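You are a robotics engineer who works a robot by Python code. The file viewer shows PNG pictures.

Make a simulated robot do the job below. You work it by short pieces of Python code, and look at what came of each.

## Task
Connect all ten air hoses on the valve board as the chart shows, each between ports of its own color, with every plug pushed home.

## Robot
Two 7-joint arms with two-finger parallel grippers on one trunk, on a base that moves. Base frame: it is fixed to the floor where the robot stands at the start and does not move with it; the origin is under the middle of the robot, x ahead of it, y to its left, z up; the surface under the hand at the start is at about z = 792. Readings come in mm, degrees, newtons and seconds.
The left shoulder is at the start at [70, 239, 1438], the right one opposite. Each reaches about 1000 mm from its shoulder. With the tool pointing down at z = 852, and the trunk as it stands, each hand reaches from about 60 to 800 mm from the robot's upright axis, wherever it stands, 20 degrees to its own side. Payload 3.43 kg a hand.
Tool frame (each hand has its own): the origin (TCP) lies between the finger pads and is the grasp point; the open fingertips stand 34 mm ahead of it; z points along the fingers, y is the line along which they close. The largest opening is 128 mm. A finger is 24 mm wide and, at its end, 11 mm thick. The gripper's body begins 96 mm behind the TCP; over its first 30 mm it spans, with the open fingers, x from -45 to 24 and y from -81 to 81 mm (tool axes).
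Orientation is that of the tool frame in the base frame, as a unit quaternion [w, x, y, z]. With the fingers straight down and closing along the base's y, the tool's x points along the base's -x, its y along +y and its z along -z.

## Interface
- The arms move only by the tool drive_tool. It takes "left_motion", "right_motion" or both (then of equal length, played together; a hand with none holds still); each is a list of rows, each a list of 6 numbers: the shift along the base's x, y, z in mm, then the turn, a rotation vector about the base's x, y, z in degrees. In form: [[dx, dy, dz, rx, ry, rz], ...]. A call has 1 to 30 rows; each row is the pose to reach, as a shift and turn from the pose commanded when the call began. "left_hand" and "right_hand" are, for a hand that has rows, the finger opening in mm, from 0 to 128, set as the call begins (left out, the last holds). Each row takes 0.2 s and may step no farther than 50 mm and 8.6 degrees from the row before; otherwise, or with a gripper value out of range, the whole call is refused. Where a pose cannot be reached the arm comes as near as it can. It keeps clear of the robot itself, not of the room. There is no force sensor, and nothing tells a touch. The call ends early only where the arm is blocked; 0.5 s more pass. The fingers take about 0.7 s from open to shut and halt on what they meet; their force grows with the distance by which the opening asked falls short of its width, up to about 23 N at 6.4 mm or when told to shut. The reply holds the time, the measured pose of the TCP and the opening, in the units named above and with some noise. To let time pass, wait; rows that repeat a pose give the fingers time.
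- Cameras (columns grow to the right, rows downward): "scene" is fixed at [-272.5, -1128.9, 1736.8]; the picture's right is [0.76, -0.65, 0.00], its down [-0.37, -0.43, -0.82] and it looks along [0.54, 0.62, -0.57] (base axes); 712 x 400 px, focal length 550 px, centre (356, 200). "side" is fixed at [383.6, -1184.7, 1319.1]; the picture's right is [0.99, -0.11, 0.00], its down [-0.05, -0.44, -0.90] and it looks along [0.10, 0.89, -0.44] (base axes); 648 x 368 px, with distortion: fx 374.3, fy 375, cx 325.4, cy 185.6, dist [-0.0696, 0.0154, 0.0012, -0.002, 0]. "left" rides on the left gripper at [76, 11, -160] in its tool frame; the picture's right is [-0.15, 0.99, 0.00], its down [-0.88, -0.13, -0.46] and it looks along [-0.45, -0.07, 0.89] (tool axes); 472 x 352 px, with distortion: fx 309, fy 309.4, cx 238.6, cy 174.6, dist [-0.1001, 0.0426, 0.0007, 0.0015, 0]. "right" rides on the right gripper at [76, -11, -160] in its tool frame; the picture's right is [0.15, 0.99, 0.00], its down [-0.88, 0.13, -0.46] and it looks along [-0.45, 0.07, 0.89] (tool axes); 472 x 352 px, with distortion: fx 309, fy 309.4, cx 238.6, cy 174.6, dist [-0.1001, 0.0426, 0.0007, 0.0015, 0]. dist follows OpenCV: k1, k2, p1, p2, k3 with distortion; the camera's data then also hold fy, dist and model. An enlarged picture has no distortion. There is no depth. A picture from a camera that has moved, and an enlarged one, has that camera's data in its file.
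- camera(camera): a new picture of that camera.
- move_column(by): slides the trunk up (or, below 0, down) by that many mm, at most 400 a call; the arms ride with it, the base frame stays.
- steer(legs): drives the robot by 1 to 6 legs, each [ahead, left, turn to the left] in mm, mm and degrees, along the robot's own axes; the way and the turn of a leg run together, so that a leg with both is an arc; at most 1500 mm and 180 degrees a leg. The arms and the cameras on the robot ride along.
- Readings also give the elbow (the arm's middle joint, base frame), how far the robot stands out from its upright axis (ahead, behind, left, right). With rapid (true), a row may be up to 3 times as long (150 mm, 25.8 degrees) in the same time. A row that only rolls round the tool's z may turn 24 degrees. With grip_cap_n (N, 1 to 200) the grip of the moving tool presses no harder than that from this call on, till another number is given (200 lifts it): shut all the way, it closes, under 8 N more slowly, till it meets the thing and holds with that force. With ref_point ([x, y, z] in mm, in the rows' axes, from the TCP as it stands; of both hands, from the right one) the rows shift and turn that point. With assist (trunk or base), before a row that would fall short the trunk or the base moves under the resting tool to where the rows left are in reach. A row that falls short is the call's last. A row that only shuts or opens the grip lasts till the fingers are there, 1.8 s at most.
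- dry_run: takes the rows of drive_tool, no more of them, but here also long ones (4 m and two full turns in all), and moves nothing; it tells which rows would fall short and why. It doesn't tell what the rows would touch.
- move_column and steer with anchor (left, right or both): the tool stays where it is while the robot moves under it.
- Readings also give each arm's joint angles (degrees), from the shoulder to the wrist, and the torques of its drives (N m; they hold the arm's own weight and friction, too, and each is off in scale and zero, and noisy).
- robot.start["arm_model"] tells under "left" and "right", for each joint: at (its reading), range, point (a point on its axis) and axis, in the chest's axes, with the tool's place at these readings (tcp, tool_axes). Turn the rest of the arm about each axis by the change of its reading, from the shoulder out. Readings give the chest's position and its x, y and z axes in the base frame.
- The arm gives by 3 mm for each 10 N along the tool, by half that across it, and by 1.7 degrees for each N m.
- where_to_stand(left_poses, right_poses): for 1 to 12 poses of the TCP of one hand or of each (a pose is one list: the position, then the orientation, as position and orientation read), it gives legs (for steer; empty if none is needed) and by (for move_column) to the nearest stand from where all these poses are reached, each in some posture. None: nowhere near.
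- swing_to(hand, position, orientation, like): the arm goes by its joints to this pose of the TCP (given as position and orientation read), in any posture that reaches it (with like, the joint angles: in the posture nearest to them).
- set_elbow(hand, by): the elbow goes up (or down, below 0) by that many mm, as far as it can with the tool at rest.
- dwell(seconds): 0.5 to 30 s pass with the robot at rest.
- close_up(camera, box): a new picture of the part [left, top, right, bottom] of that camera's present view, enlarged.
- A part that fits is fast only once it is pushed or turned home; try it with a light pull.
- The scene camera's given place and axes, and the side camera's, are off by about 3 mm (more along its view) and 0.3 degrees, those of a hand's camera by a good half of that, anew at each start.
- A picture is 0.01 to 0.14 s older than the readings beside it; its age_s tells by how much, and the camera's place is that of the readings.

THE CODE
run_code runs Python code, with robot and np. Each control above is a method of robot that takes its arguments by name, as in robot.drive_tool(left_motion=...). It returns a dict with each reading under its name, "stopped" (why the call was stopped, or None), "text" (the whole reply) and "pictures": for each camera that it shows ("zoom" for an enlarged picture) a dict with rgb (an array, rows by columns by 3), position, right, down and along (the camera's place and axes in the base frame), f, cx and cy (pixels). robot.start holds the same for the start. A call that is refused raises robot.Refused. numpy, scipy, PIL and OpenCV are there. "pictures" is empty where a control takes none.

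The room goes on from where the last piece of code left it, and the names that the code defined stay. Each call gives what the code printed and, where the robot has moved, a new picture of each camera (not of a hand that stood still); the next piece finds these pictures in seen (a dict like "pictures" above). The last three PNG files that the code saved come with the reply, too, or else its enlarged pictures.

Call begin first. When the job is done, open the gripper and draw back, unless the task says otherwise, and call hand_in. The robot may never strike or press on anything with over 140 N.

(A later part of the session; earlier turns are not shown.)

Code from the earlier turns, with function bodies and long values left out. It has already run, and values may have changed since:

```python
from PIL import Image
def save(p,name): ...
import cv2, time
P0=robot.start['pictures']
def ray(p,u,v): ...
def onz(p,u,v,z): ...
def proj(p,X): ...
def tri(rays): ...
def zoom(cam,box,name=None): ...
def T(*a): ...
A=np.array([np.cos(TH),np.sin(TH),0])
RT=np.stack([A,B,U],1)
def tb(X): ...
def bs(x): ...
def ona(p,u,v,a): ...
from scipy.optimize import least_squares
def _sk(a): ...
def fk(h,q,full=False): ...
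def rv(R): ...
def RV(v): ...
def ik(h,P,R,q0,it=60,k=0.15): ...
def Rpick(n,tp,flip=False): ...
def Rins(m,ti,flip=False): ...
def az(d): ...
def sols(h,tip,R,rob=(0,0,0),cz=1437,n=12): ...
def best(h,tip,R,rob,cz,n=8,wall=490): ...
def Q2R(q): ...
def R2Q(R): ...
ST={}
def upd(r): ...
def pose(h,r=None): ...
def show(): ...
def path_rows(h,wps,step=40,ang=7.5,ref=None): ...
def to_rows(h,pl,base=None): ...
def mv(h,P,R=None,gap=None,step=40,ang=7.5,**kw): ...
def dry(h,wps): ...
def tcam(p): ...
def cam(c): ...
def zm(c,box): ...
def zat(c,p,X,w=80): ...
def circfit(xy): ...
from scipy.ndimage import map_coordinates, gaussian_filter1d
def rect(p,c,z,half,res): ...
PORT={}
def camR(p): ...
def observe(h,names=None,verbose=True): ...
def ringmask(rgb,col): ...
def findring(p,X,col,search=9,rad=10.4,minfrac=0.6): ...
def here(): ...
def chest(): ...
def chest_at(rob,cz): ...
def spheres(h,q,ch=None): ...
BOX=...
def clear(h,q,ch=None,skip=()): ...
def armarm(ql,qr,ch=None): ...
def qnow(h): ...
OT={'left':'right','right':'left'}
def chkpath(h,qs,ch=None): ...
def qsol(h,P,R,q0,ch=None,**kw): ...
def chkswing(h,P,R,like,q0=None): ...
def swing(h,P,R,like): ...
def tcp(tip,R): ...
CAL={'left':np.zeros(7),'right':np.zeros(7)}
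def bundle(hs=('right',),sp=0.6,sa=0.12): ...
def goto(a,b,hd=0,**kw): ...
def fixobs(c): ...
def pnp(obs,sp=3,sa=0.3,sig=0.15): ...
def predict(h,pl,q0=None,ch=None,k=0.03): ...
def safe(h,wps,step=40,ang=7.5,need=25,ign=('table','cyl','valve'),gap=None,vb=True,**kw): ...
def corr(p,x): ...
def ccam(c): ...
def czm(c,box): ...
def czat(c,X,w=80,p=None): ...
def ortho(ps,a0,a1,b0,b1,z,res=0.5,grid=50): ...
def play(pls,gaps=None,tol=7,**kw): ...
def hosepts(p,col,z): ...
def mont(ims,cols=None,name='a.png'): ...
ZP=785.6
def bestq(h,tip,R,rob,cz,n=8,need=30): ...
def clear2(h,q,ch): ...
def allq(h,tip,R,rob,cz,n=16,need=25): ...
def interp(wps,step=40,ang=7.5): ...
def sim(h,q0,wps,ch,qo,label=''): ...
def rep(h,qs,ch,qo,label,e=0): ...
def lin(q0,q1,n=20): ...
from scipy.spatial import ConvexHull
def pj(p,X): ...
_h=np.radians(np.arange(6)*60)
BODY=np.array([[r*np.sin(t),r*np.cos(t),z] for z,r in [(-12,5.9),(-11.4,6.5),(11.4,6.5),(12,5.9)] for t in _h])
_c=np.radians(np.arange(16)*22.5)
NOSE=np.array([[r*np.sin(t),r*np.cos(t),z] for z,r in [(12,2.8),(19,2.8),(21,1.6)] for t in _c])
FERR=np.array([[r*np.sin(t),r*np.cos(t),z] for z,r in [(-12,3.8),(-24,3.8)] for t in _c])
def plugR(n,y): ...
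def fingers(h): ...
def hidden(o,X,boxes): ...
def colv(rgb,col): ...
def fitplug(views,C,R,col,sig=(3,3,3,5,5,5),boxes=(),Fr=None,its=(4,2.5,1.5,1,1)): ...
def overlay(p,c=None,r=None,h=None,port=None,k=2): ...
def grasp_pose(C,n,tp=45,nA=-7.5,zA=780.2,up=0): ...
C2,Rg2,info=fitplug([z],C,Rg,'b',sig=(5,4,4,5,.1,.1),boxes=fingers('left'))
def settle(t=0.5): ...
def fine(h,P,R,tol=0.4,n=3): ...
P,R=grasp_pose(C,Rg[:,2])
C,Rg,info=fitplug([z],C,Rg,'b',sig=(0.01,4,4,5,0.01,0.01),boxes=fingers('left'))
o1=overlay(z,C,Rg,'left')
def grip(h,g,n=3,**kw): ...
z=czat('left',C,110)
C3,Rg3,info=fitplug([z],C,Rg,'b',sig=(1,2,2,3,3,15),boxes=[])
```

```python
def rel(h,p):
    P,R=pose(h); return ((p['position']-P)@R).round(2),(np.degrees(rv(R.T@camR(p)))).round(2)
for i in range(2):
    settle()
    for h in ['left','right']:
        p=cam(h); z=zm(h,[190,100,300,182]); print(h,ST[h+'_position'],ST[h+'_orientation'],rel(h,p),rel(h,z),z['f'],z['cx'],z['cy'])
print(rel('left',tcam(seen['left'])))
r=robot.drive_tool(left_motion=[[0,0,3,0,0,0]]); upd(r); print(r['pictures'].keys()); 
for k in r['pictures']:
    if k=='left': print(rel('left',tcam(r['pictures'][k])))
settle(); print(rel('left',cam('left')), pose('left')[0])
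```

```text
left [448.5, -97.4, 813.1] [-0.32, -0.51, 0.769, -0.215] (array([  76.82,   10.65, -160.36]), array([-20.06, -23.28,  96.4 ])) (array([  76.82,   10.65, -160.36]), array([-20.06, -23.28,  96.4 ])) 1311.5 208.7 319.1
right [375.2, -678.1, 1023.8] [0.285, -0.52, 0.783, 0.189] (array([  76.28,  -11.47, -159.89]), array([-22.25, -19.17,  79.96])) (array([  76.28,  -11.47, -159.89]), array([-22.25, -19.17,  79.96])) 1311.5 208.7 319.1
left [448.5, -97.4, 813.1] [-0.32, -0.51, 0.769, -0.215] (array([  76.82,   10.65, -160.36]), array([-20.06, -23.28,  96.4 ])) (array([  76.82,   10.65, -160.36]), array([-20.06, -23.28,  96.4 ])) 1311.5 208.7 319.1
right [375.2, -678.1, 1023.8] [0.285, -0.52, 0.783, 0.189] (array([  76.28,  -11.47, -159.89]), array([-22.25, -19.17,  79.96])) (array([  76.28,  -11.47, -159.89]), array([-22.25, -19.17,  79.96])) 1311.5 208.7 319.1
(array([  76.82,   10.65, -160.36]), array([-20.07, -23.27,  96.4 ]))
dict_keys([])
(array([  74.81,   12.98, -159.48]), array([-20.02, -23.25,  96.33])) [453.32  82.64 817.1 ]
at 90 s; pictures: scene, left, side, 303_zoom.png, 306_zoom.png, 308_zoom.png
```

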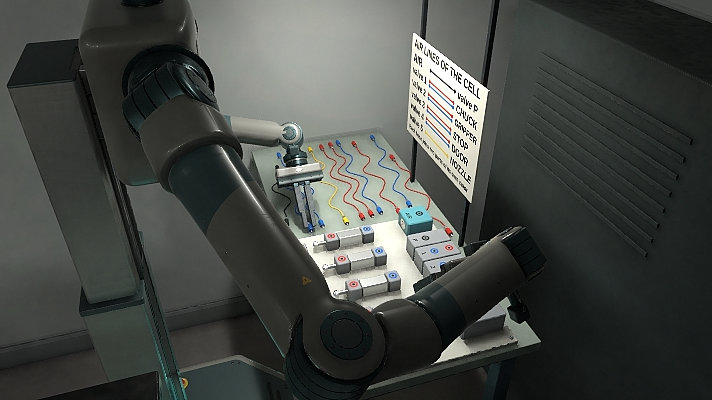

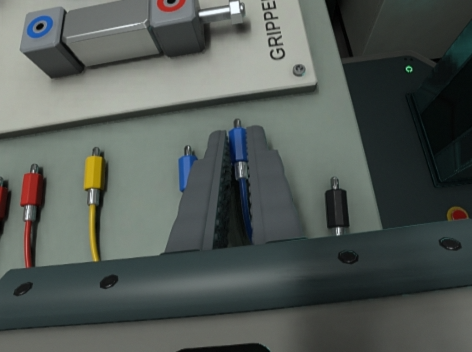

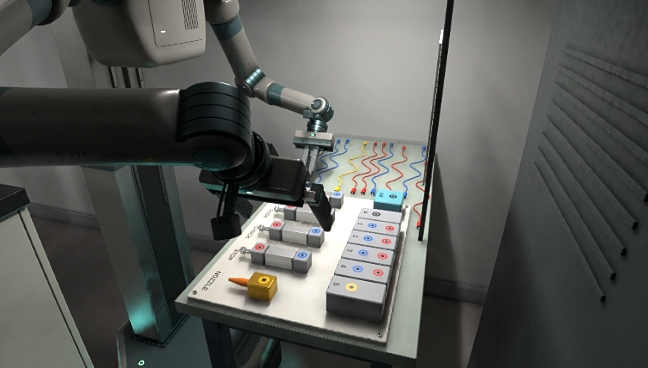

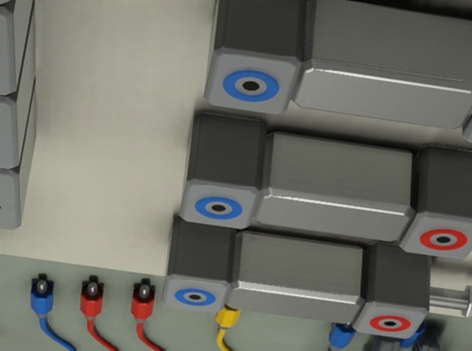

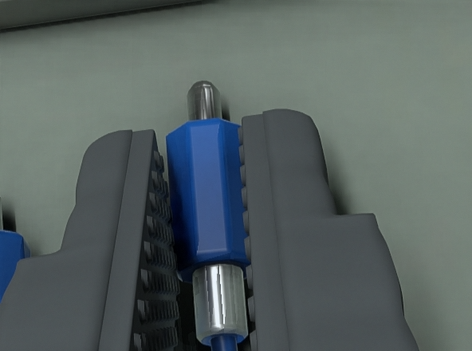

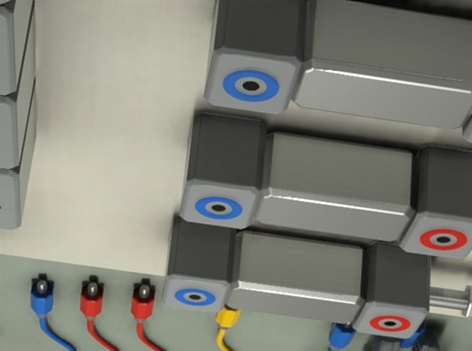

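```python
def rawpose(h): return tb(ST[h+'_position']),RT.T@Q2R(ST[h+'_orientation'])
def _nomR(s):
    R=np.array([[-0.15*s,0.99,0],[-0.88,-0.13*s,-0.46],[-0.45,-0.07*s,0.89]]).T; return R
NOM={'left':(np.array([76,11,-160.]),RV([-20.04,-23.26,96.37])),'right':(np.array([76,-11,-160.]),RV([-22.25,-19.17,79.96]))}
# exact nominal axes: camera looks along a direction in its own radial plane
for h,s in [('left',1),('right',-1)]:
    al=NOM[h][1][:,2]; print(h,NOM[h][1].T.round(4).tolist())
def TC(h): t,R=NOM[h]; return t+R@CAL[h][:3],R@RV(CAL[h][3:6])
EST={h:rawpose(h) for h in ['left','right']}
def pose(h,r=None): return EST[h]
def reset(hs=('left','right')):
    for h in hs: EST[h]=rawpose(h)
def fuse(h,P,R,K):
    p,r=rawpose(h)
    if np.linalg.norm(p-P)>4.5: K=1
    EST[h]=(P+K*(p-P),RV(np.degrees(rv(r@R.T))*max(K,0.5))@R)
def play(pls,gaps=None,tol=7,K=None,**kw):
    gaps=gaps or {}
    n=max(len(v) for v in pls.values())
    pls={h:v+[v[-1]]*(n-len(v)) for h,v in pls.items()}
    base={h:pose(h) for h in pls}; b0=dict(base); ok=True
    for i in range(0,n,30):
        a=dict(kw)
        for h in pls:
            a[h+'_motion']=to_rows(h,pls[h][i:i+30],base[h]); base[h]=pls[h][min(i+29,n-1)]
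            if h in gaps: a[h+'_hand']=float(gaps[h])
        r=upd(robot.drive_tool(**a))
        if r.get('stopped'): print(r['text'][:400]); reset(); return False
    for h in pls:
        P,R=rawpose(h); e=np.linalg.norm(P-pls[h][-1][0]); ea=np.degrees(np.linalg.norm(rv(R@pls[h][-1][1].T)))
        d=np.linalg.norm(pls[h][-1][0]-b0[h][0])
        if K==0: EST[h]=pls[h][-1]
        else: fuse(h,*pls[h][-1],K or (0.25 if d<25 else 0.45 if d<120 else 0.7))
        if e>tol or ea>1.5: print('OFF',h,(P-pls[h][-1][0]).round(1),round(ea,1),r['text'][:100]); ok=False
    for h in OT:
        if h not in pls: fuse(h,*EST[h],0.15)
    return ok
def withpose(p,h,PR=None):
    P,R=PR or pose(h); t,Rc=TC(h); q=dict(p); q['position']=P+R@t; q['right'],q['down'],q['along']=(R@Rc).T; return q
def ccam(c): return withpose(cam(c),c) if c in OT else corr(cam(c),CAL[c])
def czm(c,box): return withpose(zm(c,box),c) if c in OT else corr(zm(c,box),CAL[c])
INTR={c:{k:v for k,v in tcam(P0[c]).items() if k!='rgb'} for c in P0}; SZ={c:P0[c]['rgb'].shape[:2] for c in P0}
def vcam(c): return withpose(INTR[c],c) if c in OT else corr(INTR[c],CAL[c])
def czat(c,X,w=80,p=None):
    u,v=proj(vcam(c),X)[0]; H,W=SZ[c]; hh=w*H/W
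    l=np.clip(u-w/2,0,W-w); t=np.clip(v-hh/2,0,H-hh)
    return czm(c,[round(l),round(t),round(l+w),round(t+hh)])
_goto=goto
def goto(a,b,hd=0,**kw):
    r=_goto(a,b,hd,**kw); settle(1.0); reset(); return r
_swing=swing
def swing(h,P,R,like):
    r=_swing(h,P,R,like); reset([h]); return r
def column(by,**kw):
    r=upd(robot.move_column(by=by,**kw)); reset(); return r
def elbow(h,by):
    r=upd(robot.set_elbow(hand=h,by=by)); fuse(h,*EST[h],0.5); return r
def nomgrasp(tp=45,nA=-7.5,dA=5.4):
    P,R=grasp_pose([0,0,ZP],[0,-1,0],tp,nA,ZP-dA); return (np.array([0,0,ZP])-P)@R,R.T@plugR([0,-1,0],R[:,1])
INH={}
def plugw(h):
    P,R=pose(h); c,r=INH[h]; return P+R@c,R@r
def fit_inhand(h,col,sig=(0.7,1,1,3,3,3),views=None,w=100):
    C,Rg=plugw(h); z=czat(h,C,w); P,R=pose(h)
    C,Rg,info=fitplug([z]+(views or []),C,Rg,col,sig=sig,boxes=fingers(h),its=(2.5,1.5,1,1))
    INH[h]=((C-P)@R,R.T@Rg); c0,r0=nomgrasp(TP[h])
    print('inhand',h,'d',((INH[h][0]-c0)@r0).round(2),'rot',np.degrees(rv(r0.T@INH[h][1])).round(1),info['n'],info['med'],info['inl'],'sd',info['sd'])
    return overlay(z,C,Rg,h)
TP={'left':45,'right':45}
INH['left']=nomgrasp(); print(INH['left'])
o1=fit_inhand('left','b')
P,R=pose('left'); safe('left',[(P+[0,10,40],R),(P+[0,40,150],R)],step=20); settle(1)
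o2=fit_inhand('left','b'); mont([o1,o2])
save(czm('scene',[220,90,420,250]),'b.png')
```

```text
left [[-0.1464, 0.9892, 0.0004], [-0.8805, -0.1301, -0.4559], [-0.4509, -0.0671, 0.89]]
right [[0.1465, 0.9892, -0.0003], [-0.8815, 0.1304, -0.4538], [-0.4488, 0.0668, 0.8911]]
Traceback (most recent call last):
  File "code37", line 70, in <module>
    INH['left']=nomgrasp(); print(INH['left'])
                ~~~~~~~~^^
  File "code37", line 59, in nomgrasp
    P,R=grasp_pose([0,0,ZP],[0,-1,0],tp,nA,ZP-dA); return (np.array([0,0,ZP])-P)@R,R.T@plugR([0,-1,0],R[:,1])
        ~~~~~~~~~~^^^^^^^^^^^^^^^^^^^^^^^^^^^^^^^
  File "code34", line 8, in grasp_pose
    n=np.array([n[0],n[1],0]);n/=np.linalg.norm(n); R=Rpick(n,tp)
                              ^^^^^^^^^^^^^^^^^^^^
numpy._core._exceptions._UFuncOutputCastingError: Cannot cast ufunc 'divide' output from dtype('float64') to dtype('int64') with casting rule 'same_kind'
at 90 s; pictures: none, as the robot has not moved
```

```python
for h,s in [('left',1),('right',-1)]:
    rt=np.array([-0.1465*s,0.9892,0]);al=np.array([-0.4499,-0.06663*s,0.8906]); rt/=np.linalg.norm(rt); al-=rt*(rt@al); al/=np.linalg.norm(al)
    NOM[h]=(np.array([76,11.2*s,-160.]),np.stack([rt,np.cross(al,rt),al],1))
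def grasp_pose(C,n,tp=45,nA=-7.5,zA=780.2,up=0):
    n=np.array([n[0],n[1],0.]);n/=np.linalg.norm(n); R=Rpick(n,tp)
    Apt=np.array(C,float)+nA*n; Apt[2]=zA+up
    return Apt-R@[-12,0,34],R
INH['left']=nomgrasp(); print(INH['left'])
o1=fit_inhand('left','b')
P,R=pose('left'); safe('left',[(P+[0,10,40],R),(P+[0,40,150],R)],step=20); settle(1)
o2=fit_inhand('left','b'); mont([o1,o2])
save(czm('scene',[220,90,420,250]),'b.png')
```

```text
(array([-2.88,  0.  , 35.48]), array([[ 0.71,  0.  ,  0.71],
       [ 0.  ,  1.  ,  0.  ],
       [-0.71,  0.  ,  0.71]]))
inhand left d [ 0.37 -0.5   0.93] rot [ 0.5  2.8 -0.3] [23] 0.07 0.96 sd [0.66 0.3  0.34 2.24 2.29 2.64]
left pred [ -9.  52.  -9. 124.  88. -74. 117.] got [-10.  50.  -7. 124.  87. -75. 117.] {'wall': 51, 'table': 23, 'cyl': 78} el [ 147.  432. 1105.]
inhand left d [ 0.37 -0.35  1.02] rot [ 1.7  2.7 -0.6] [21] 0.09 0.9 sd [0.67 0.31 0.31 2.29 2.37 2.71]
at 94 s; pictures: scene, left, side, a.png, b.png
```

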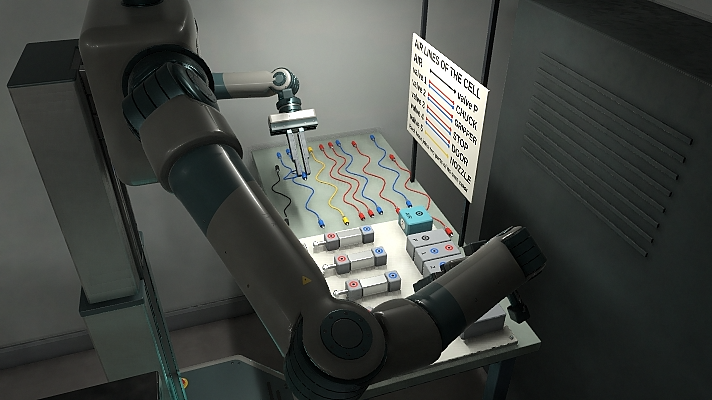

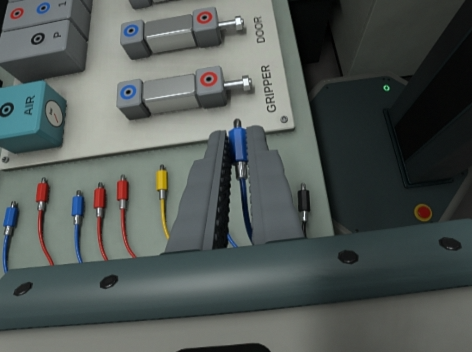

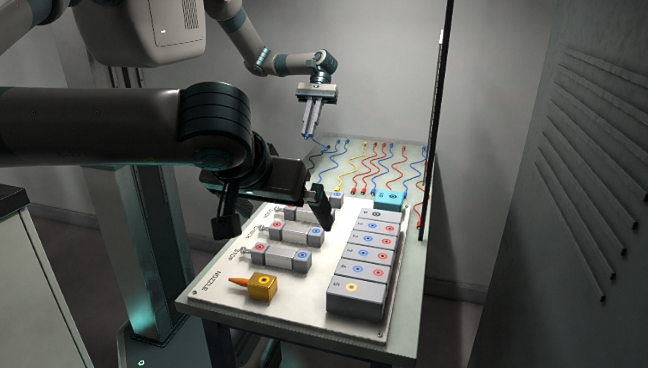

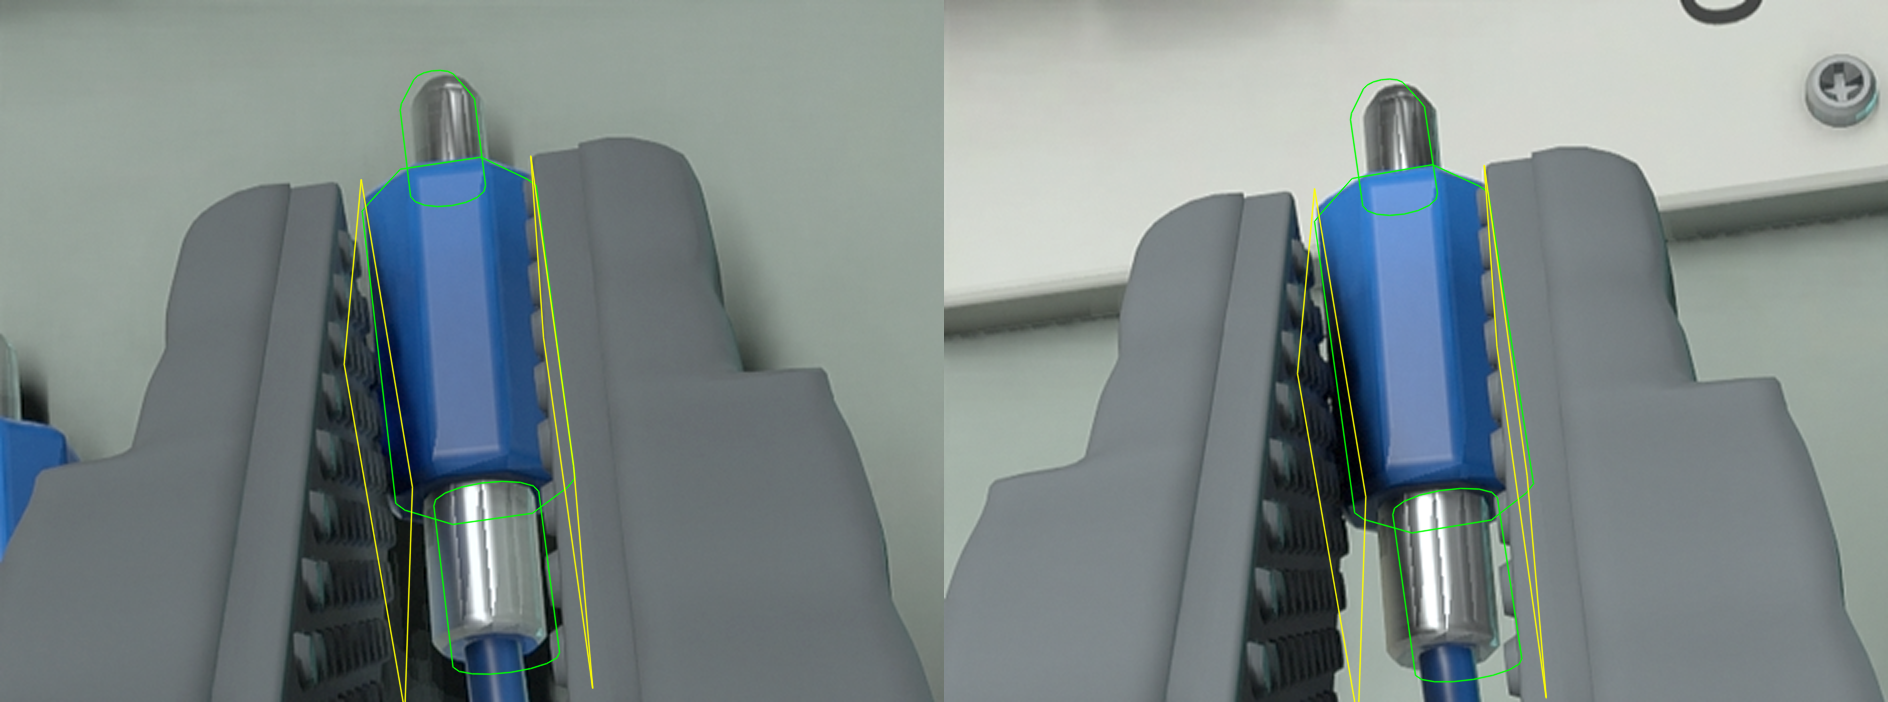

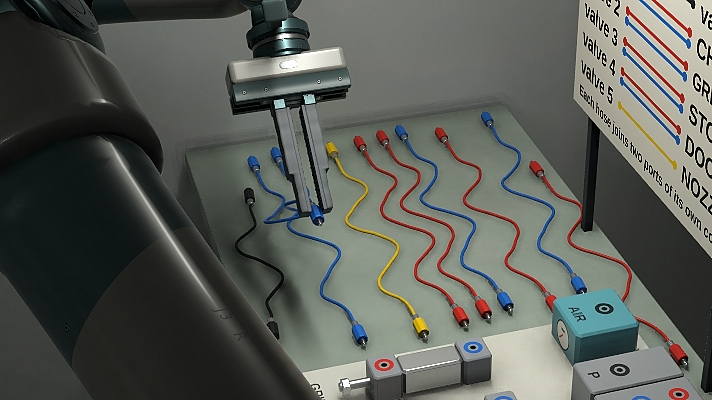

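```python
R=Rpick(az(90),70)
Rv=Rins(az(-100),45)
safe('right',[(tcp([480,-400,1180],Rv),Rv)],gap=128); settle()
mont([czm('side',[260,90,400,200]),czm('scene',[260,130,380,230])],name='a.png')
save(czat('right',[452,250,860],200),'b.png')
```

```text
right pred [ 32.  93. -37. 135. 121. -51. -49.] got [ 31.  93. -36. 136. 120. -50. -49.] {} el [ 182. -798. 1405.]
at 96 s; pictures: scene, right, side, a.png, b.png
```

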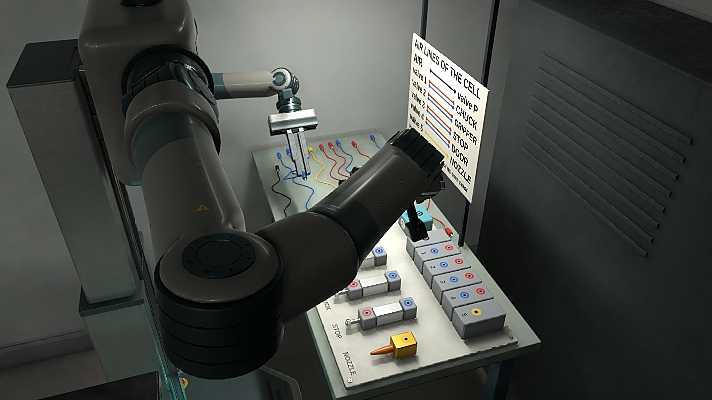

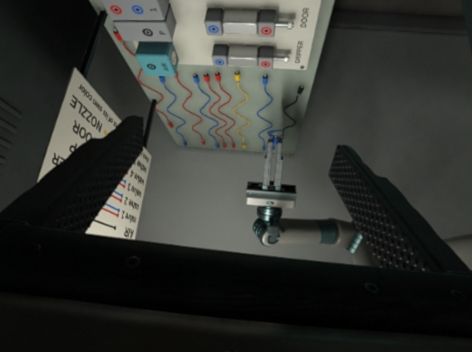

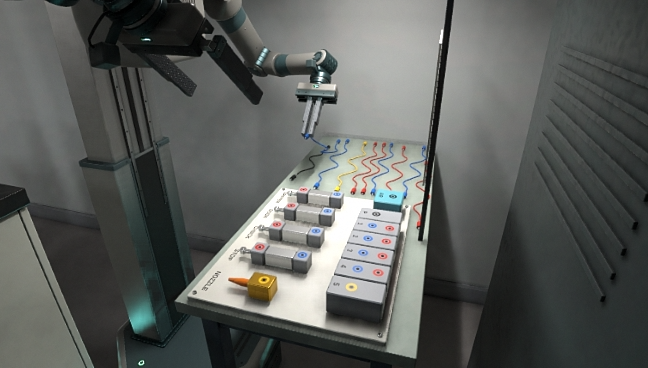

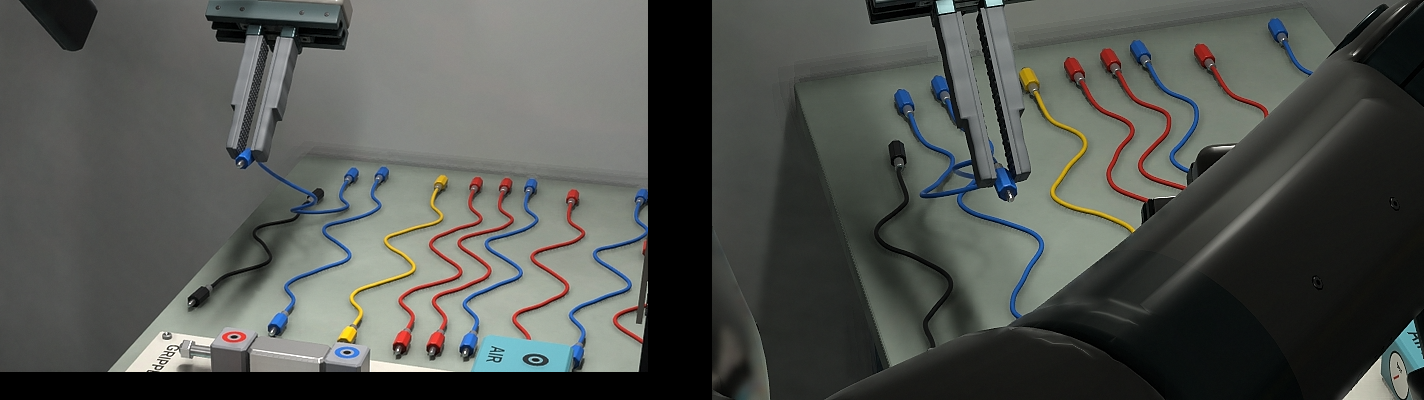

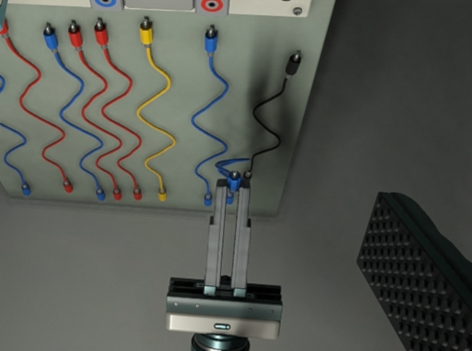

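```python
R=Rpick(az(-115),45)
ok=safe('left',[(tcp([480,110,1100],R),R)],step=20); settle()
i1=czm('side',[240,0,420,200])
ok=safe('left',[(tcp([500,80,1310],R),R)],step=15); settle(2)
i2=czm('side',[220,0,440,200]); mont([i1,i2]); show()
```

```text
left pred [ 26.  56. -20. 120. 111. -96. 115.] got [  24.   54.  -16.  120.  110. -100.  116.] {'wall': 35} el [ 292.  449. 1162.]
left pred [ 64.  56. -33. 118. 131. -98. 136.] got [  62.   55.  -30.  118.  130. -100.  137.] {'wall': 31} el [ 402.  449. 1284.]
left tcp [ 509.8  102.4 1335.1] tip [ 499.5   80.5 1311.2] z [-0.3  -0.64 -0.7 ] x [-0.3  -0.64  0.71] gap 12.0 q [  62.   55.  -30.  118.  130. -100.  137.] el [ 402.  449. 1284.]
right tcp [ 476.  -423.7 1204. ] tip [ 480.3 -400.1 1180. ] z [ 0.13  0.7  -0.71] x [-0.12 -0.7  -0.71] gap 127.9 q [ 31.  93. -36. 136. 120. -50. -49.] el [ 181. -798. 1405.]
robot [  89.8 -132.5] 0.0 chest z 1386.4 t 104.8
at 105 s; pictures: scene, left, side, a.png
```

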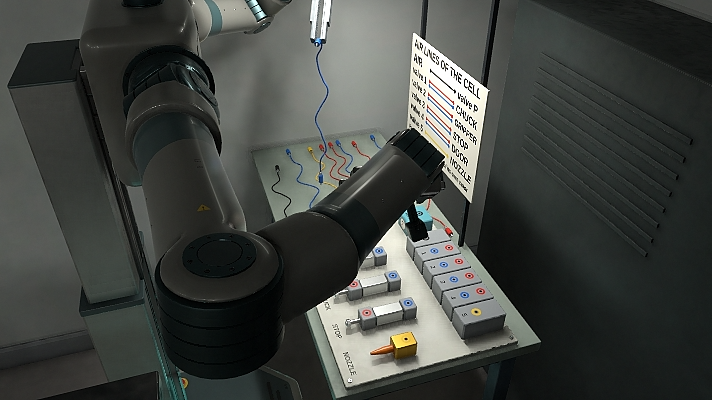

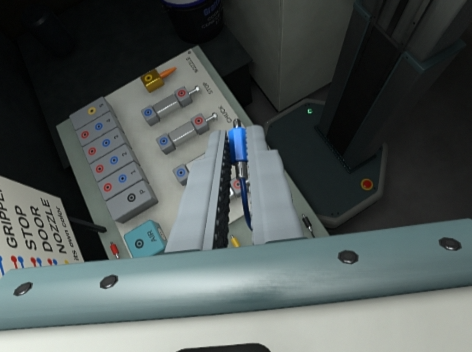

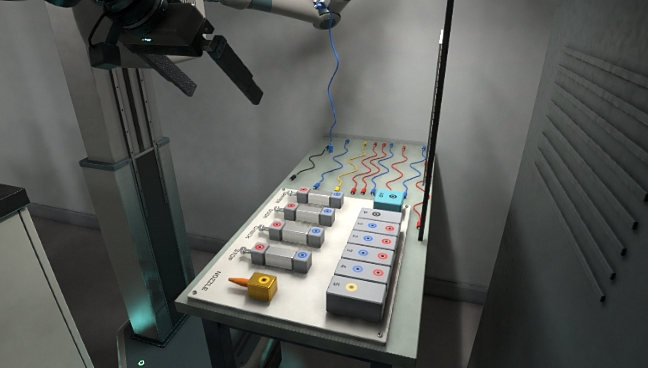

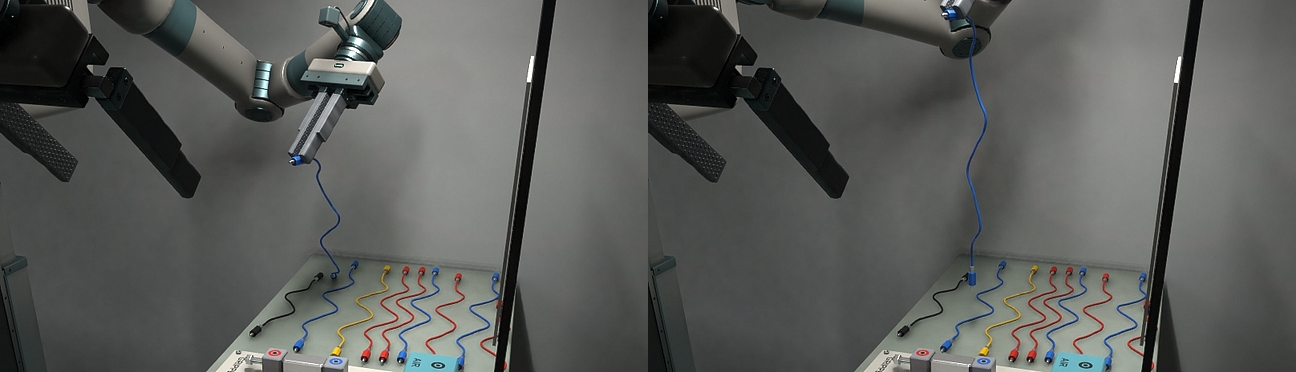

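```python
def Rg_(psi,th): return Rpick(az(psi),th)
def plugpose(h,C,R): return np.array(C,float)-R@INH[h][0]
column(60); show()
ch=chest(); 
for C1,C2 in [([520,40,1380],[560,0,1400]),([560,-20,1380],[600,-40,1400])]:
    R0_=pose('left')[1]; R1=Rg_(135,-20); R2=Rg_(135,-45)
    q=sim('left',qnow('left'),[(plugpose('left',C1,R0_),R0_),(plugpose('left',C2,R1),R1),(plugpose('left',C2,R2),R2)],ch,qnow('right'))
    for n in ['Cb','Sb','Gr','Sr','Ny']:
        sim('left',q,[(plugpose('left',PORT[n]+[0,0,200],R2),R2),(plugpose('left',PORT[n]+[0,0,12],R2),R2)],ch,qnow('right'),n)
```

```text
left tcp [ 511.2  101.8 1393.4] tip [ 501.    79.9 1369.5] z [-0.3  -0.64 -0.7 ] x [-0.3  -0.64  0.71] gap 12.0 q [  62.   55.  -30.  118.  130. -100.  137.] el [ 404.  451. 1349.]
right tcp [ 476.1 -423.9 1264.1] tip [ 480.4 -400.3 1240.1] z [ 0.13  0.7  -0.71] x [-0.12 -0.7  -0.71] gap 127.9 q [ 35.  93. -39. 136. 120. -51. -48.] el [ 179. -799. 1460.]
robot [  89.8 -132.5] 0.0 chest z 1444.6 t 107.0
 left [104.  60. -73. 144.  87. -68.  48.] err 10.1 marg 0.0 minJ6 68.0 {'wall': 30}
Cb left [  43.   19. -102.  100.   -2.  -50.   68.] err 41.2 marg 0.0 minJ6 50.0 {'wall': 30, 'table': 54, 'cyl': 5}
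Sb left [  45.    6. -104.   90.    0.  -53.   71.] err 35.0 marg 0.0 minJ6 53.0 {'wall': 30, 'table': 54, 'cyl': 5}
Gr left [ 30.  47. -97. 118. -17. -43.  67.] err 126.3 marg 0.0 minJ6 43.0 {'wall': 25, 'table': 54, 'cyl': 5}
Sr left [  42.    5. -112.   99.   -7.  -65.   79.] err 75.1 marg 0.0 minJ6 65.0 {'wall': 30, 'table': 54, 'cyl': 5}
Ny left [  43.   -7. -107.   81.   -0.  -57.   74.] err 41.3 marg 0.0 minJ6 57.0 {'wall': 30, 'table': 54, 'cyl': 5, 'arm': 47}
 left [105.  52. -78. 139.  82. -67.  50.] err 0.0 marg 5.0 minJ6 67.0 {'wall': 44}
Cb left [  44.   19. -103.  100.   -2.  -50.   69.] err 0.0 marg 0.0 minJ6 50.0 {'wall': 67, 'table': 54, 'cyl': 5}
Sb left [  46.    6. -105.   90.    0.  -53.   72.] err 0.0 marg 1.0 minJ6 53.0 {'wall': 67, 'table': 54, 'cyl': 5}
Gr left [ 31.  47. -99. 118. -18. -43.  68.] err 101.8 marg 0.0 minJ6 43.0 {'wall': 54, 'table': 54, 'cyl': 5}
Sr left [  42.    5. -112.   99.   -7.  -65.   79.] err 31.0 marg 0.0 minJ6 65.0 {'wall': 67, 'table': 54, 'cyl': 5}
Ny left [  43.   -7. -107.   81.   -0.  -57.   74.] err 0.0 marg 1.0 minJ6 57.0 {'wall': 67, 'table': 54, 'cyl': 5, 'arm': 41}
at 107 s; pictures: scene, right, left, side
```

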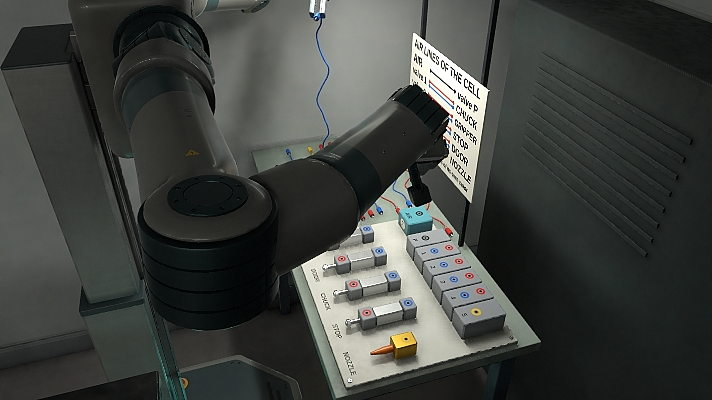

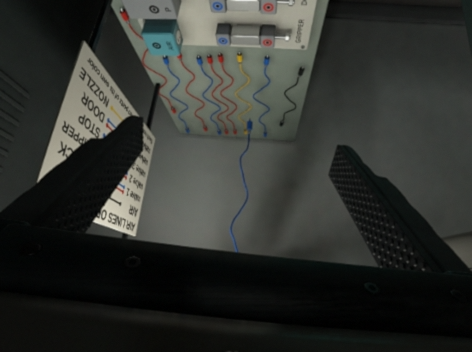

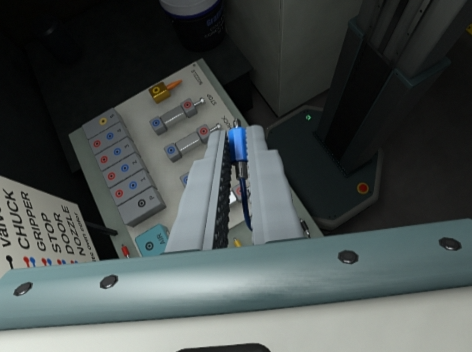

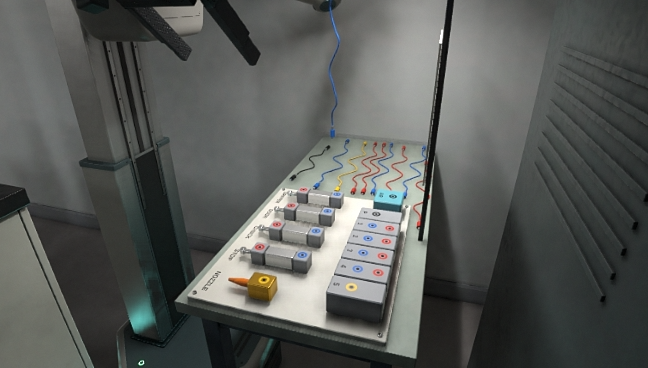

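```python
for m,C1,C2 in [(100,[580,0,1380],[620,-40,1400]),(110,[580,0,1380],[640,-20,1400])]:
    R0_=pose('left')[1]; R1=Rg_(m+10,-20); R2=Rg_(m,-45)
    q=sim('left',qnow('left'),[(plugpose('left',C1,R0_),R0_),(plugpose('left',C2,R1),R1),(plugpose('left',C2,R2),R2)],ch,qnow('right'))
    for n in ['Cb','Sb','Gb','Gr','Sr','Ny']:
        sim('left',q,[(plugpose('left',PORT[n]*[0,1,1]+[600,0,200],R2),R2),(plugpose('left',PORT[n]+[0,0,12],R2),R2)],ch,qnow('right'),n)
```

```text
left [ 94.  53. -70. 118. 112. -65. -12.] err 0.0 marg 15.0 minJ6 65.0 {'wall': 44}
Cb left [ 47.  23. -96.  90.  55. -25.  -8.] err 0.0 marg 20.0 minJ6 25.0 {'wall': 62, 'table': 54, 'cyl': 5, 'valve': 78}
Sb left [ 48.  11. -97.  82.  49. -27.  -0.] err 0.0 marg 20.0 minJ6 27.0 {'wall': 62, 'table': 54, 'cyl': 5, 'valve': 79}
Gb left [ 43.  44. -89.  94.  88. -24. -49.] err 0.0 marg 20.0 minJ6 24.0 {'wall': 47, 'table': 54, 'cyl': 5, 'valve': 78}
Gr left [ 35.  50. -90. 108.  60. -21. -26.] err 0.0 marg 20.0 minJ6 21.0 {'wall': 47, 'table': 54, 'cyl': 5}
Sr left [ 38.  14. -94.  96.  28. -36.  13.] err 0.0 marg 20.0 minJ6 36.0 {'wall': 62, 'table': 54, 'cyl': 5}
Ny left [ 44.  -0. -97.  76.  39. -31.  10.] err 0.0 marg 21.0 minJ6 31.0 {'wall': 62, 'table': 54, 'cyl': 5, 'arm': 80}
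 left [ 96.  55. -72. 120. 106. -63.  -2.] err 0.0 marg 15.0 minJ6 63.0 {'wall': 44}
Cb left [ 43.  24. -94.  94.  31. -29.  18.] err 0.0 marg 16.0 minJ6 29.0 {'wall': 50, 'table': 54, 'cyl': 5}
Sb left [ 45.  11. -96.  86.  28. -32.  24.] err 0.0 marg 17.0 minJ6 32.0 {'wall': 50, 'table': 54, 'cyl': 5}
Gb left [ 44.  45. -94.  99.  57. -17. -11.] err 0.0 marg 16.0 minJ6 17.0 {'wall': 38, 'table': 54, 'cyl': 5, 'valve': 80}
Gr left [ 29.  50. -86. 112.  32. -22.   4.] err 0.0 marg 16.0 minJ6 22.0 {'wall': 38, 'table': 54, 'cyl': 5}
Sr left [ 36.  14. -95.  98.  13. -42.  32.] err 0.0 marg 17.0 minJ6 42.0 {'wall': 50, 'table': 54, 'cyl': 5}
Ny left [ 42.  -0. -97.  80.  21. -37.  31.] err 0.0 marg 18.0 minJ6 37.0 {'wall': 50, 'table': 54, 'cyl': 5, 'arm': 65}
at 107 s; pictures: none, as the robot has not moved
```

```python
R0_=pose('left')[1]; R1=Rg_(110,-20); R2=Rg_(100,-45)
ok=safe('left',[(plugpose('left',[580,20,1385],R0_),R0_),(plugpose('left',[620,0,1400],R1),R1),(plugpose('left',[620,0,1400],R2),R2)],step=15,ang=5); settle(2); show()
mont([czm('side',[260,0,460,200]),czat('right',[620,0,930],200)])
```

```text
STOPPED: stopped in row 5 (left hand): the arm was blocked; the commanded pose is now the measured one
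t: 115.0
left_position: [537.3, -195.9, 1413.4]
left_orientation: [0.033, 0.605, 0.785, -0.129]
left_finger_gap: 11.9
left_joint angles: [96.7, 43.4, -62.5, 121.0, 113.3, -99.0, 31.3]
left_joint torques: [48.7, -4.29, 30.69, 1.84, -1.52, 0.26, 0.03]
left_elbow: [594.0, 164.6, 1499.3]
right_position: [279.5, -572.0, 1265.0]
right_orientation: [0.334, -0.443, 0.812, 0.183]
right_finger_gap: 127.9
ri
left pred [ 85.  56. -57. 118. 113. -73. -15.] got [ 97.  43. -62. 121. 113. -99.  31.] {'wall': 46, 'post2': 99} el [ 484.  381. 1499.]
STOPPED: stopped (left hand): the arm was blocked; the commanded pose is now the measured one
left tcp [ 571.3   26.6 1413.4] tip [ 571.2   17.6 1380.6] z [-0.   -0.26 -0.96] x [-0.61  0.77 -0.21] gap 11.9 q [ 96.  43. -63. 120. 113. -99.  30.] el [ 489.  382. 1495.]
right tcp [ 478.6 -419.8 1265. ] tip [ 482.7 -396.3 1240.9] z [ 0.12  0.69 -0.71] x [-0.12 -0.7  -0.7 ] gap 127.9 q [ 33.  94. -38. 137. 121. -50. -49.] el [ 176. -797. 1471.]
robot [  84.9 -131.3] 0.1 chest z 1446.8 t 115.7
at 116 s; pictures: scene, left, side, a.png
```

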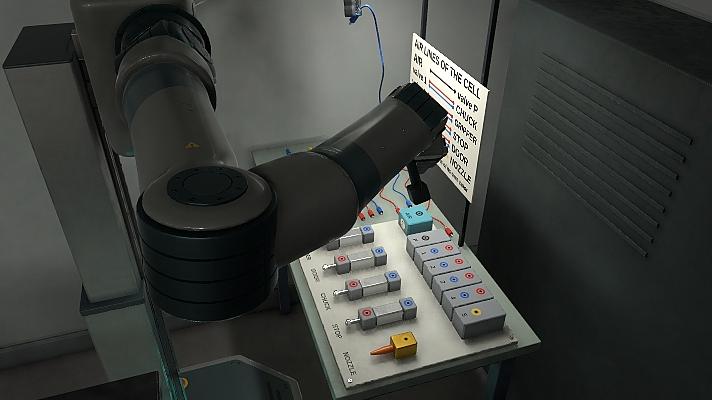

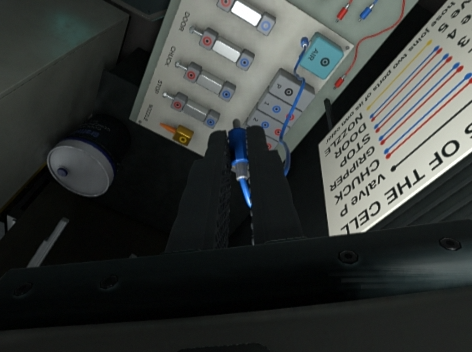

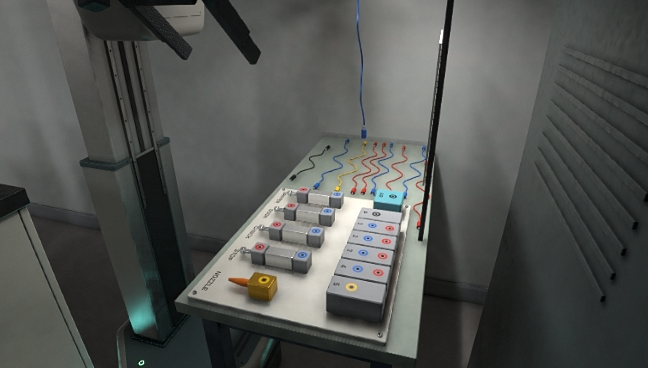

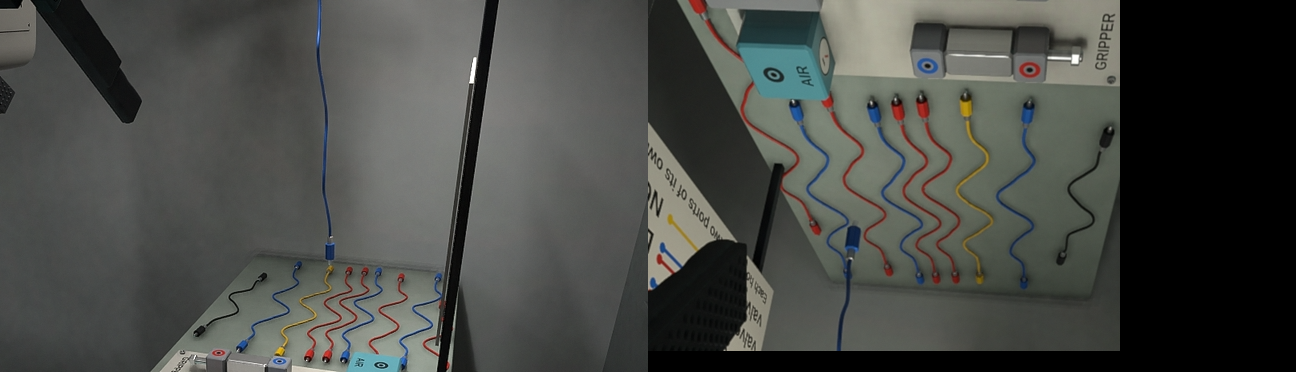

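```python
print(ST['left_joint torques'])
reset(); P,R=pose('left')
ok=mv('left',P+[-30,0,-50],R,step=15); settle(); print(ST['left_joint torques']); show()
```

```text
[27.55, -3.94, 14.23, -1.02, -0.49, -0.07, -0.05]
[19.78, -0.36, 7.6, -2.16, -0.16, 0.04, 0.12]
left tcp [ 535.9   21.6 1366.3] tip [ 535.9   12.8 1333.5] z [-0.   -0.26 -0.97] x [-0.6   0.77 -0.21] gap 11.9 q [ 91.  45. -64. 128. 109. -95.  33.] el [ 478.  394. 1468.]
right tcp [ 476.5 -420.2 1266.3] tip [ 480.7 -396.5 1242.3] z [ 0.13  0.7  -0.71] x [-0.12 -0.7  -0.71] gap 127.9 q [ 33.  93. -38. 136. 120. -51. -49.] el [ 180. -798. 1461.]
robot [  87.7 -133.6] -0.1 chest z 1446.0 t 120.9
at 121 s; pictures: scene, right, left, side
```

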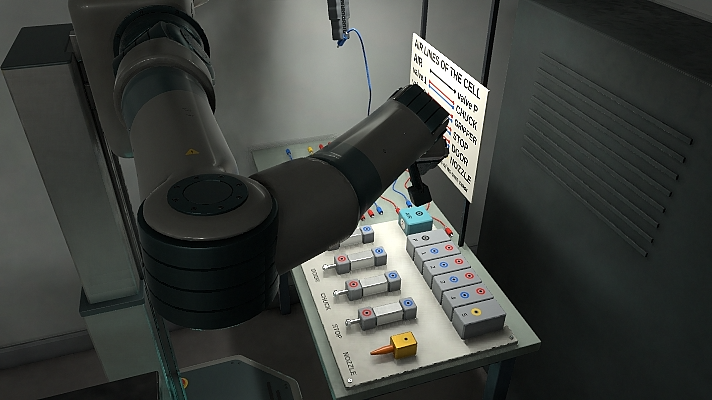

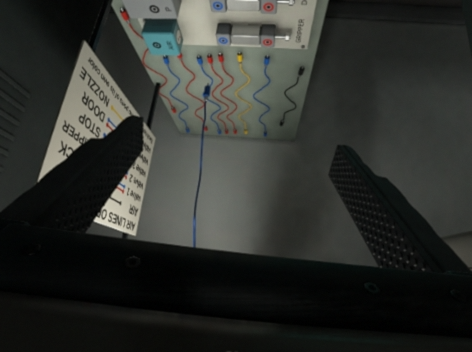

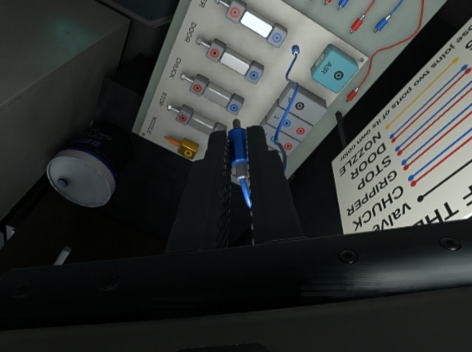

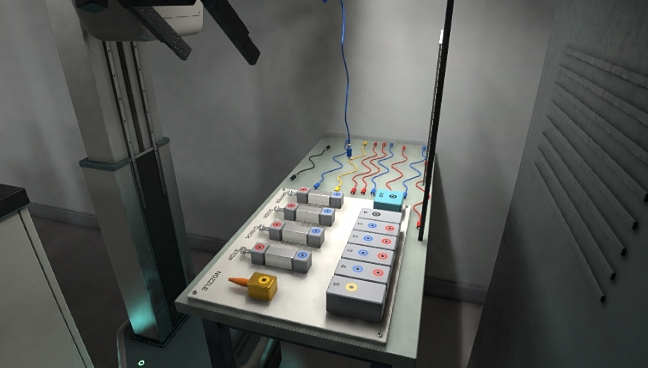

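```python
Ru=Rins(az(-105),110)
Rm=Rins(az(-100),45)
ok=safe('right',[(tcp([520,-380,1080],Rm),Rm),(tcp([520,-330,1120],Ru),Ru)]); settle(); show()
UP1=ccam('right'); Image.fromarray(cv2.resize(np.clip((UP1['rgb']/255.)**0.6*255,0,255).astype(np.uint8),None,fx=2,fy=2,interpolation=cv2.INTER_CUBIC)).save('a.png')
```

```text
right pred [ -10.   44.  -16.   99.  159.  -65. -116.] got [ -11.   39.   -9.   99.  152.  -68. -110.] {'cyl': 116, 'cab': 73} el [ 129. -633. 1109.]
left tcp [ 535.9   21.7 1366.3] tip [ 535.9   12.9 1333.4] z [-0.   -0.26 -0.97] x [-0.6   0.77 -0.21] gap 11.9 q [ 92.  45. -64. 128. 109. -95.  33.] el [ 478.  394. 1468.]
right tcp [ 512.3 -363.  1107.6] tip [ 520.6 -332.1 1119.1] z [0.24 0.91 0.34] x [ 0.09  0.33 -0.94] gap 127.9 q [ -11.   39.   -9.   99.  152.  -68. -110.] el [ 129. -633. 1107.]
robot [  87.7 -133.6] -0.1 chest z 1445.9 t 127.0
at 127 s; pictures: scene, right, side, a.png
```

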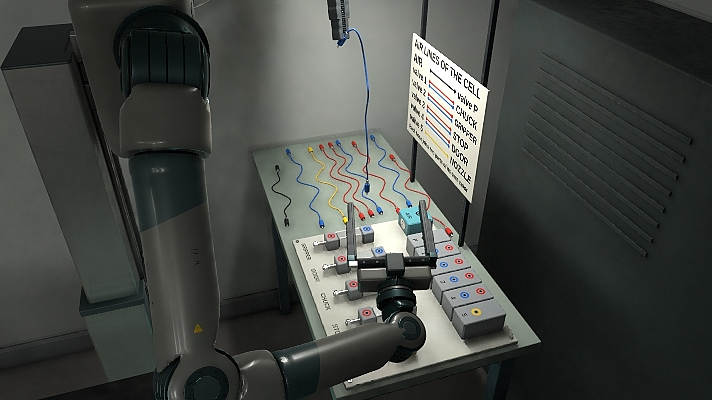

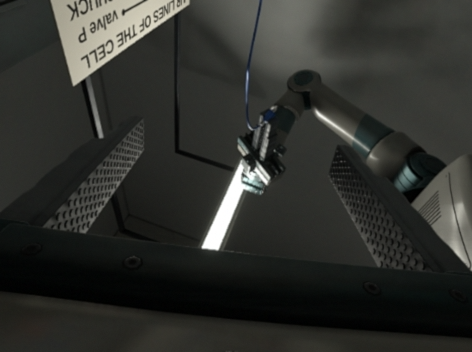

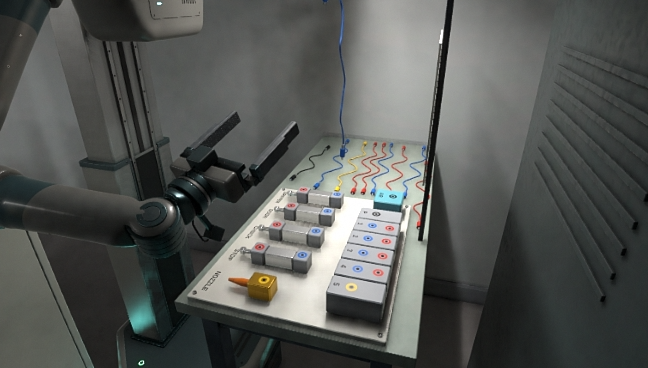

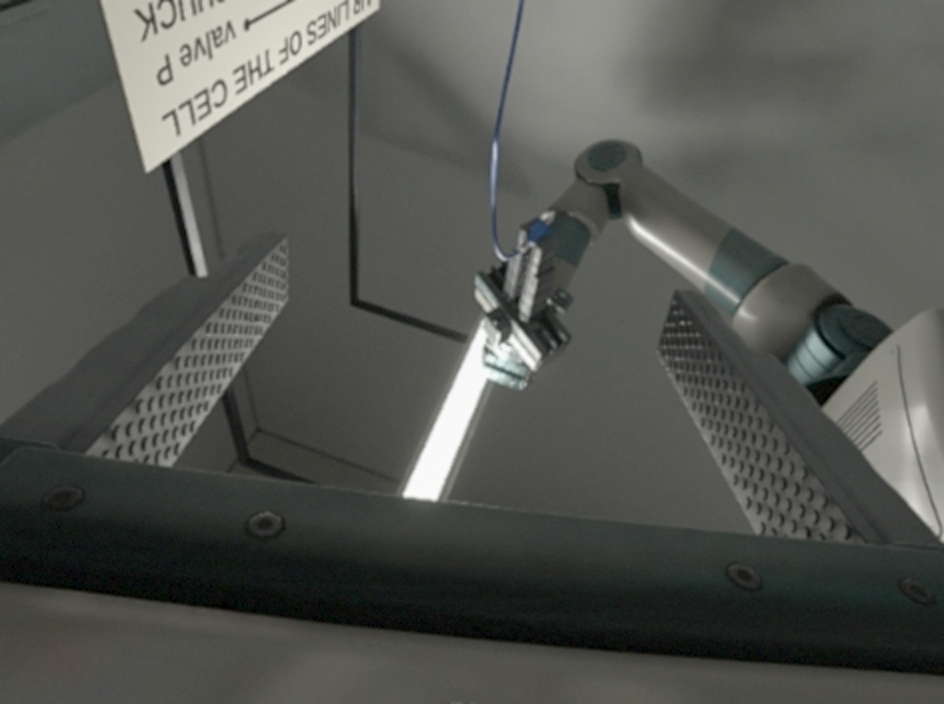

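```python
def onb(p,u,v,b):
    o,d=ray(p,u,v); return o+d*(b-o[1])/d[1]
def ona(p,u,v,a):
    o,d=ray(p,u,v); return o+d*(a-o[0])/d[0]
c1=onb(UP1,177,151,210); c2=onb(UP1,123,231,-136); print(c1,c2)
for zz in [c1[2]-30,c1[2]-10]:
    print([onz(UP1,*uv,zz).round() for uv in [(202,248),(219,248),(241,165),(225,248)]])
P,R,pts,_=fk('left',[96.7,43.4,-62.5,121.0,113.3,-99.0,31.3],True); o,Rc=chest(); print('wrist at block',o+Rc@pts[5])
save(czm('right',[150,100,330,250]),'a.png')
```

```text
[ 828.39  210.   1710.32] [ 818.69 -136.   1700.2 ]
[array([ 606., -111., 1680.]), array([ 566.,  -94., 1680.]), array([ 604.,  213., 1680.]), array([ 552.,  -88., 1680.])]
[array([ 609., -100., 1700.]), array([ 568.,  -83., 1700.]), array([ 608.,  233., 1700.]), array([ 554.,  -77., 1700.])]
wrist at block [ 547.88   88.26 1649.75]
at 127 s; pictures: a.png
```

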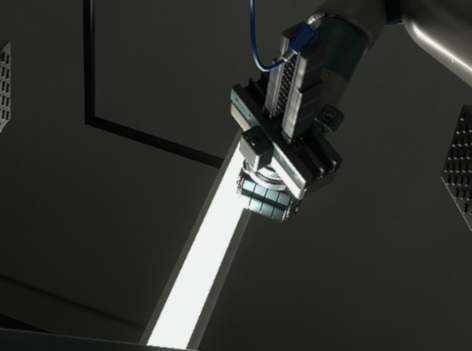

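```python
BOX['lamp']=([535,-280,1675],[845,340,1800])
print(chkpath('left',[qnow('left')]))
Rm=Rins(az(-90),32)
safe('right',[(tcp([560,-300,1080],Rm),Rm)])
C0=plugw('left')[0]; Rc_=pose('left')[1]
R1=Rg_(105,-22)
ok=safe('left',[(plugpose('left',[540,10,1320],Rc_),Rc_),(plugpose('left',[560,20,1325],R1),R1),(plugpose('left',[600,40,1345],R2),R2)],step=15,ang=5,need=15); settle(2); show()
mont([czm('side',[260,0,460,200]),czm('scene',[280,0,440,220])])
```

```text
{'wall': 99, 'lamp': 24}
right pred [ 39.  54. -48. 124.  84. -76. -34.] got [ 38.  54. -45. 124.  83. -77. -34.] {'cab': 67} el [ 344. -700. 1243.]
NOT MOVED left {'wall': 13, 'lamp': 37} err 0.0 [ 76.  64. -56. 123. 113. -69. -21.]
left tcp [ 535.9   22.  1366.2] tip [ 535.9   13.3 1333.4] z [-0.   -0.26 -0.97] x [-0.6   0.77 -0.21] gap 11.9 q [ 92.  45. -64. 128. 109. -96.  33.] el [ 478.  394. 1468.]
right tcp [ 559.9 -319.2 1108.3] tip [ 559.9 -301.2 1079.5] z [-0.    0.53 -0.85] x [-0.   -0.85 -0.53] gap 127.9 q [ 38.  54. -45. 124.  83. -77. -34.] el [ 344. -700. 1243.]
robot [  87.7 -133.6] -0.1 chest z 1443.7 t 131.8
at 132 s; pictures: scene, right, side, a.png
```

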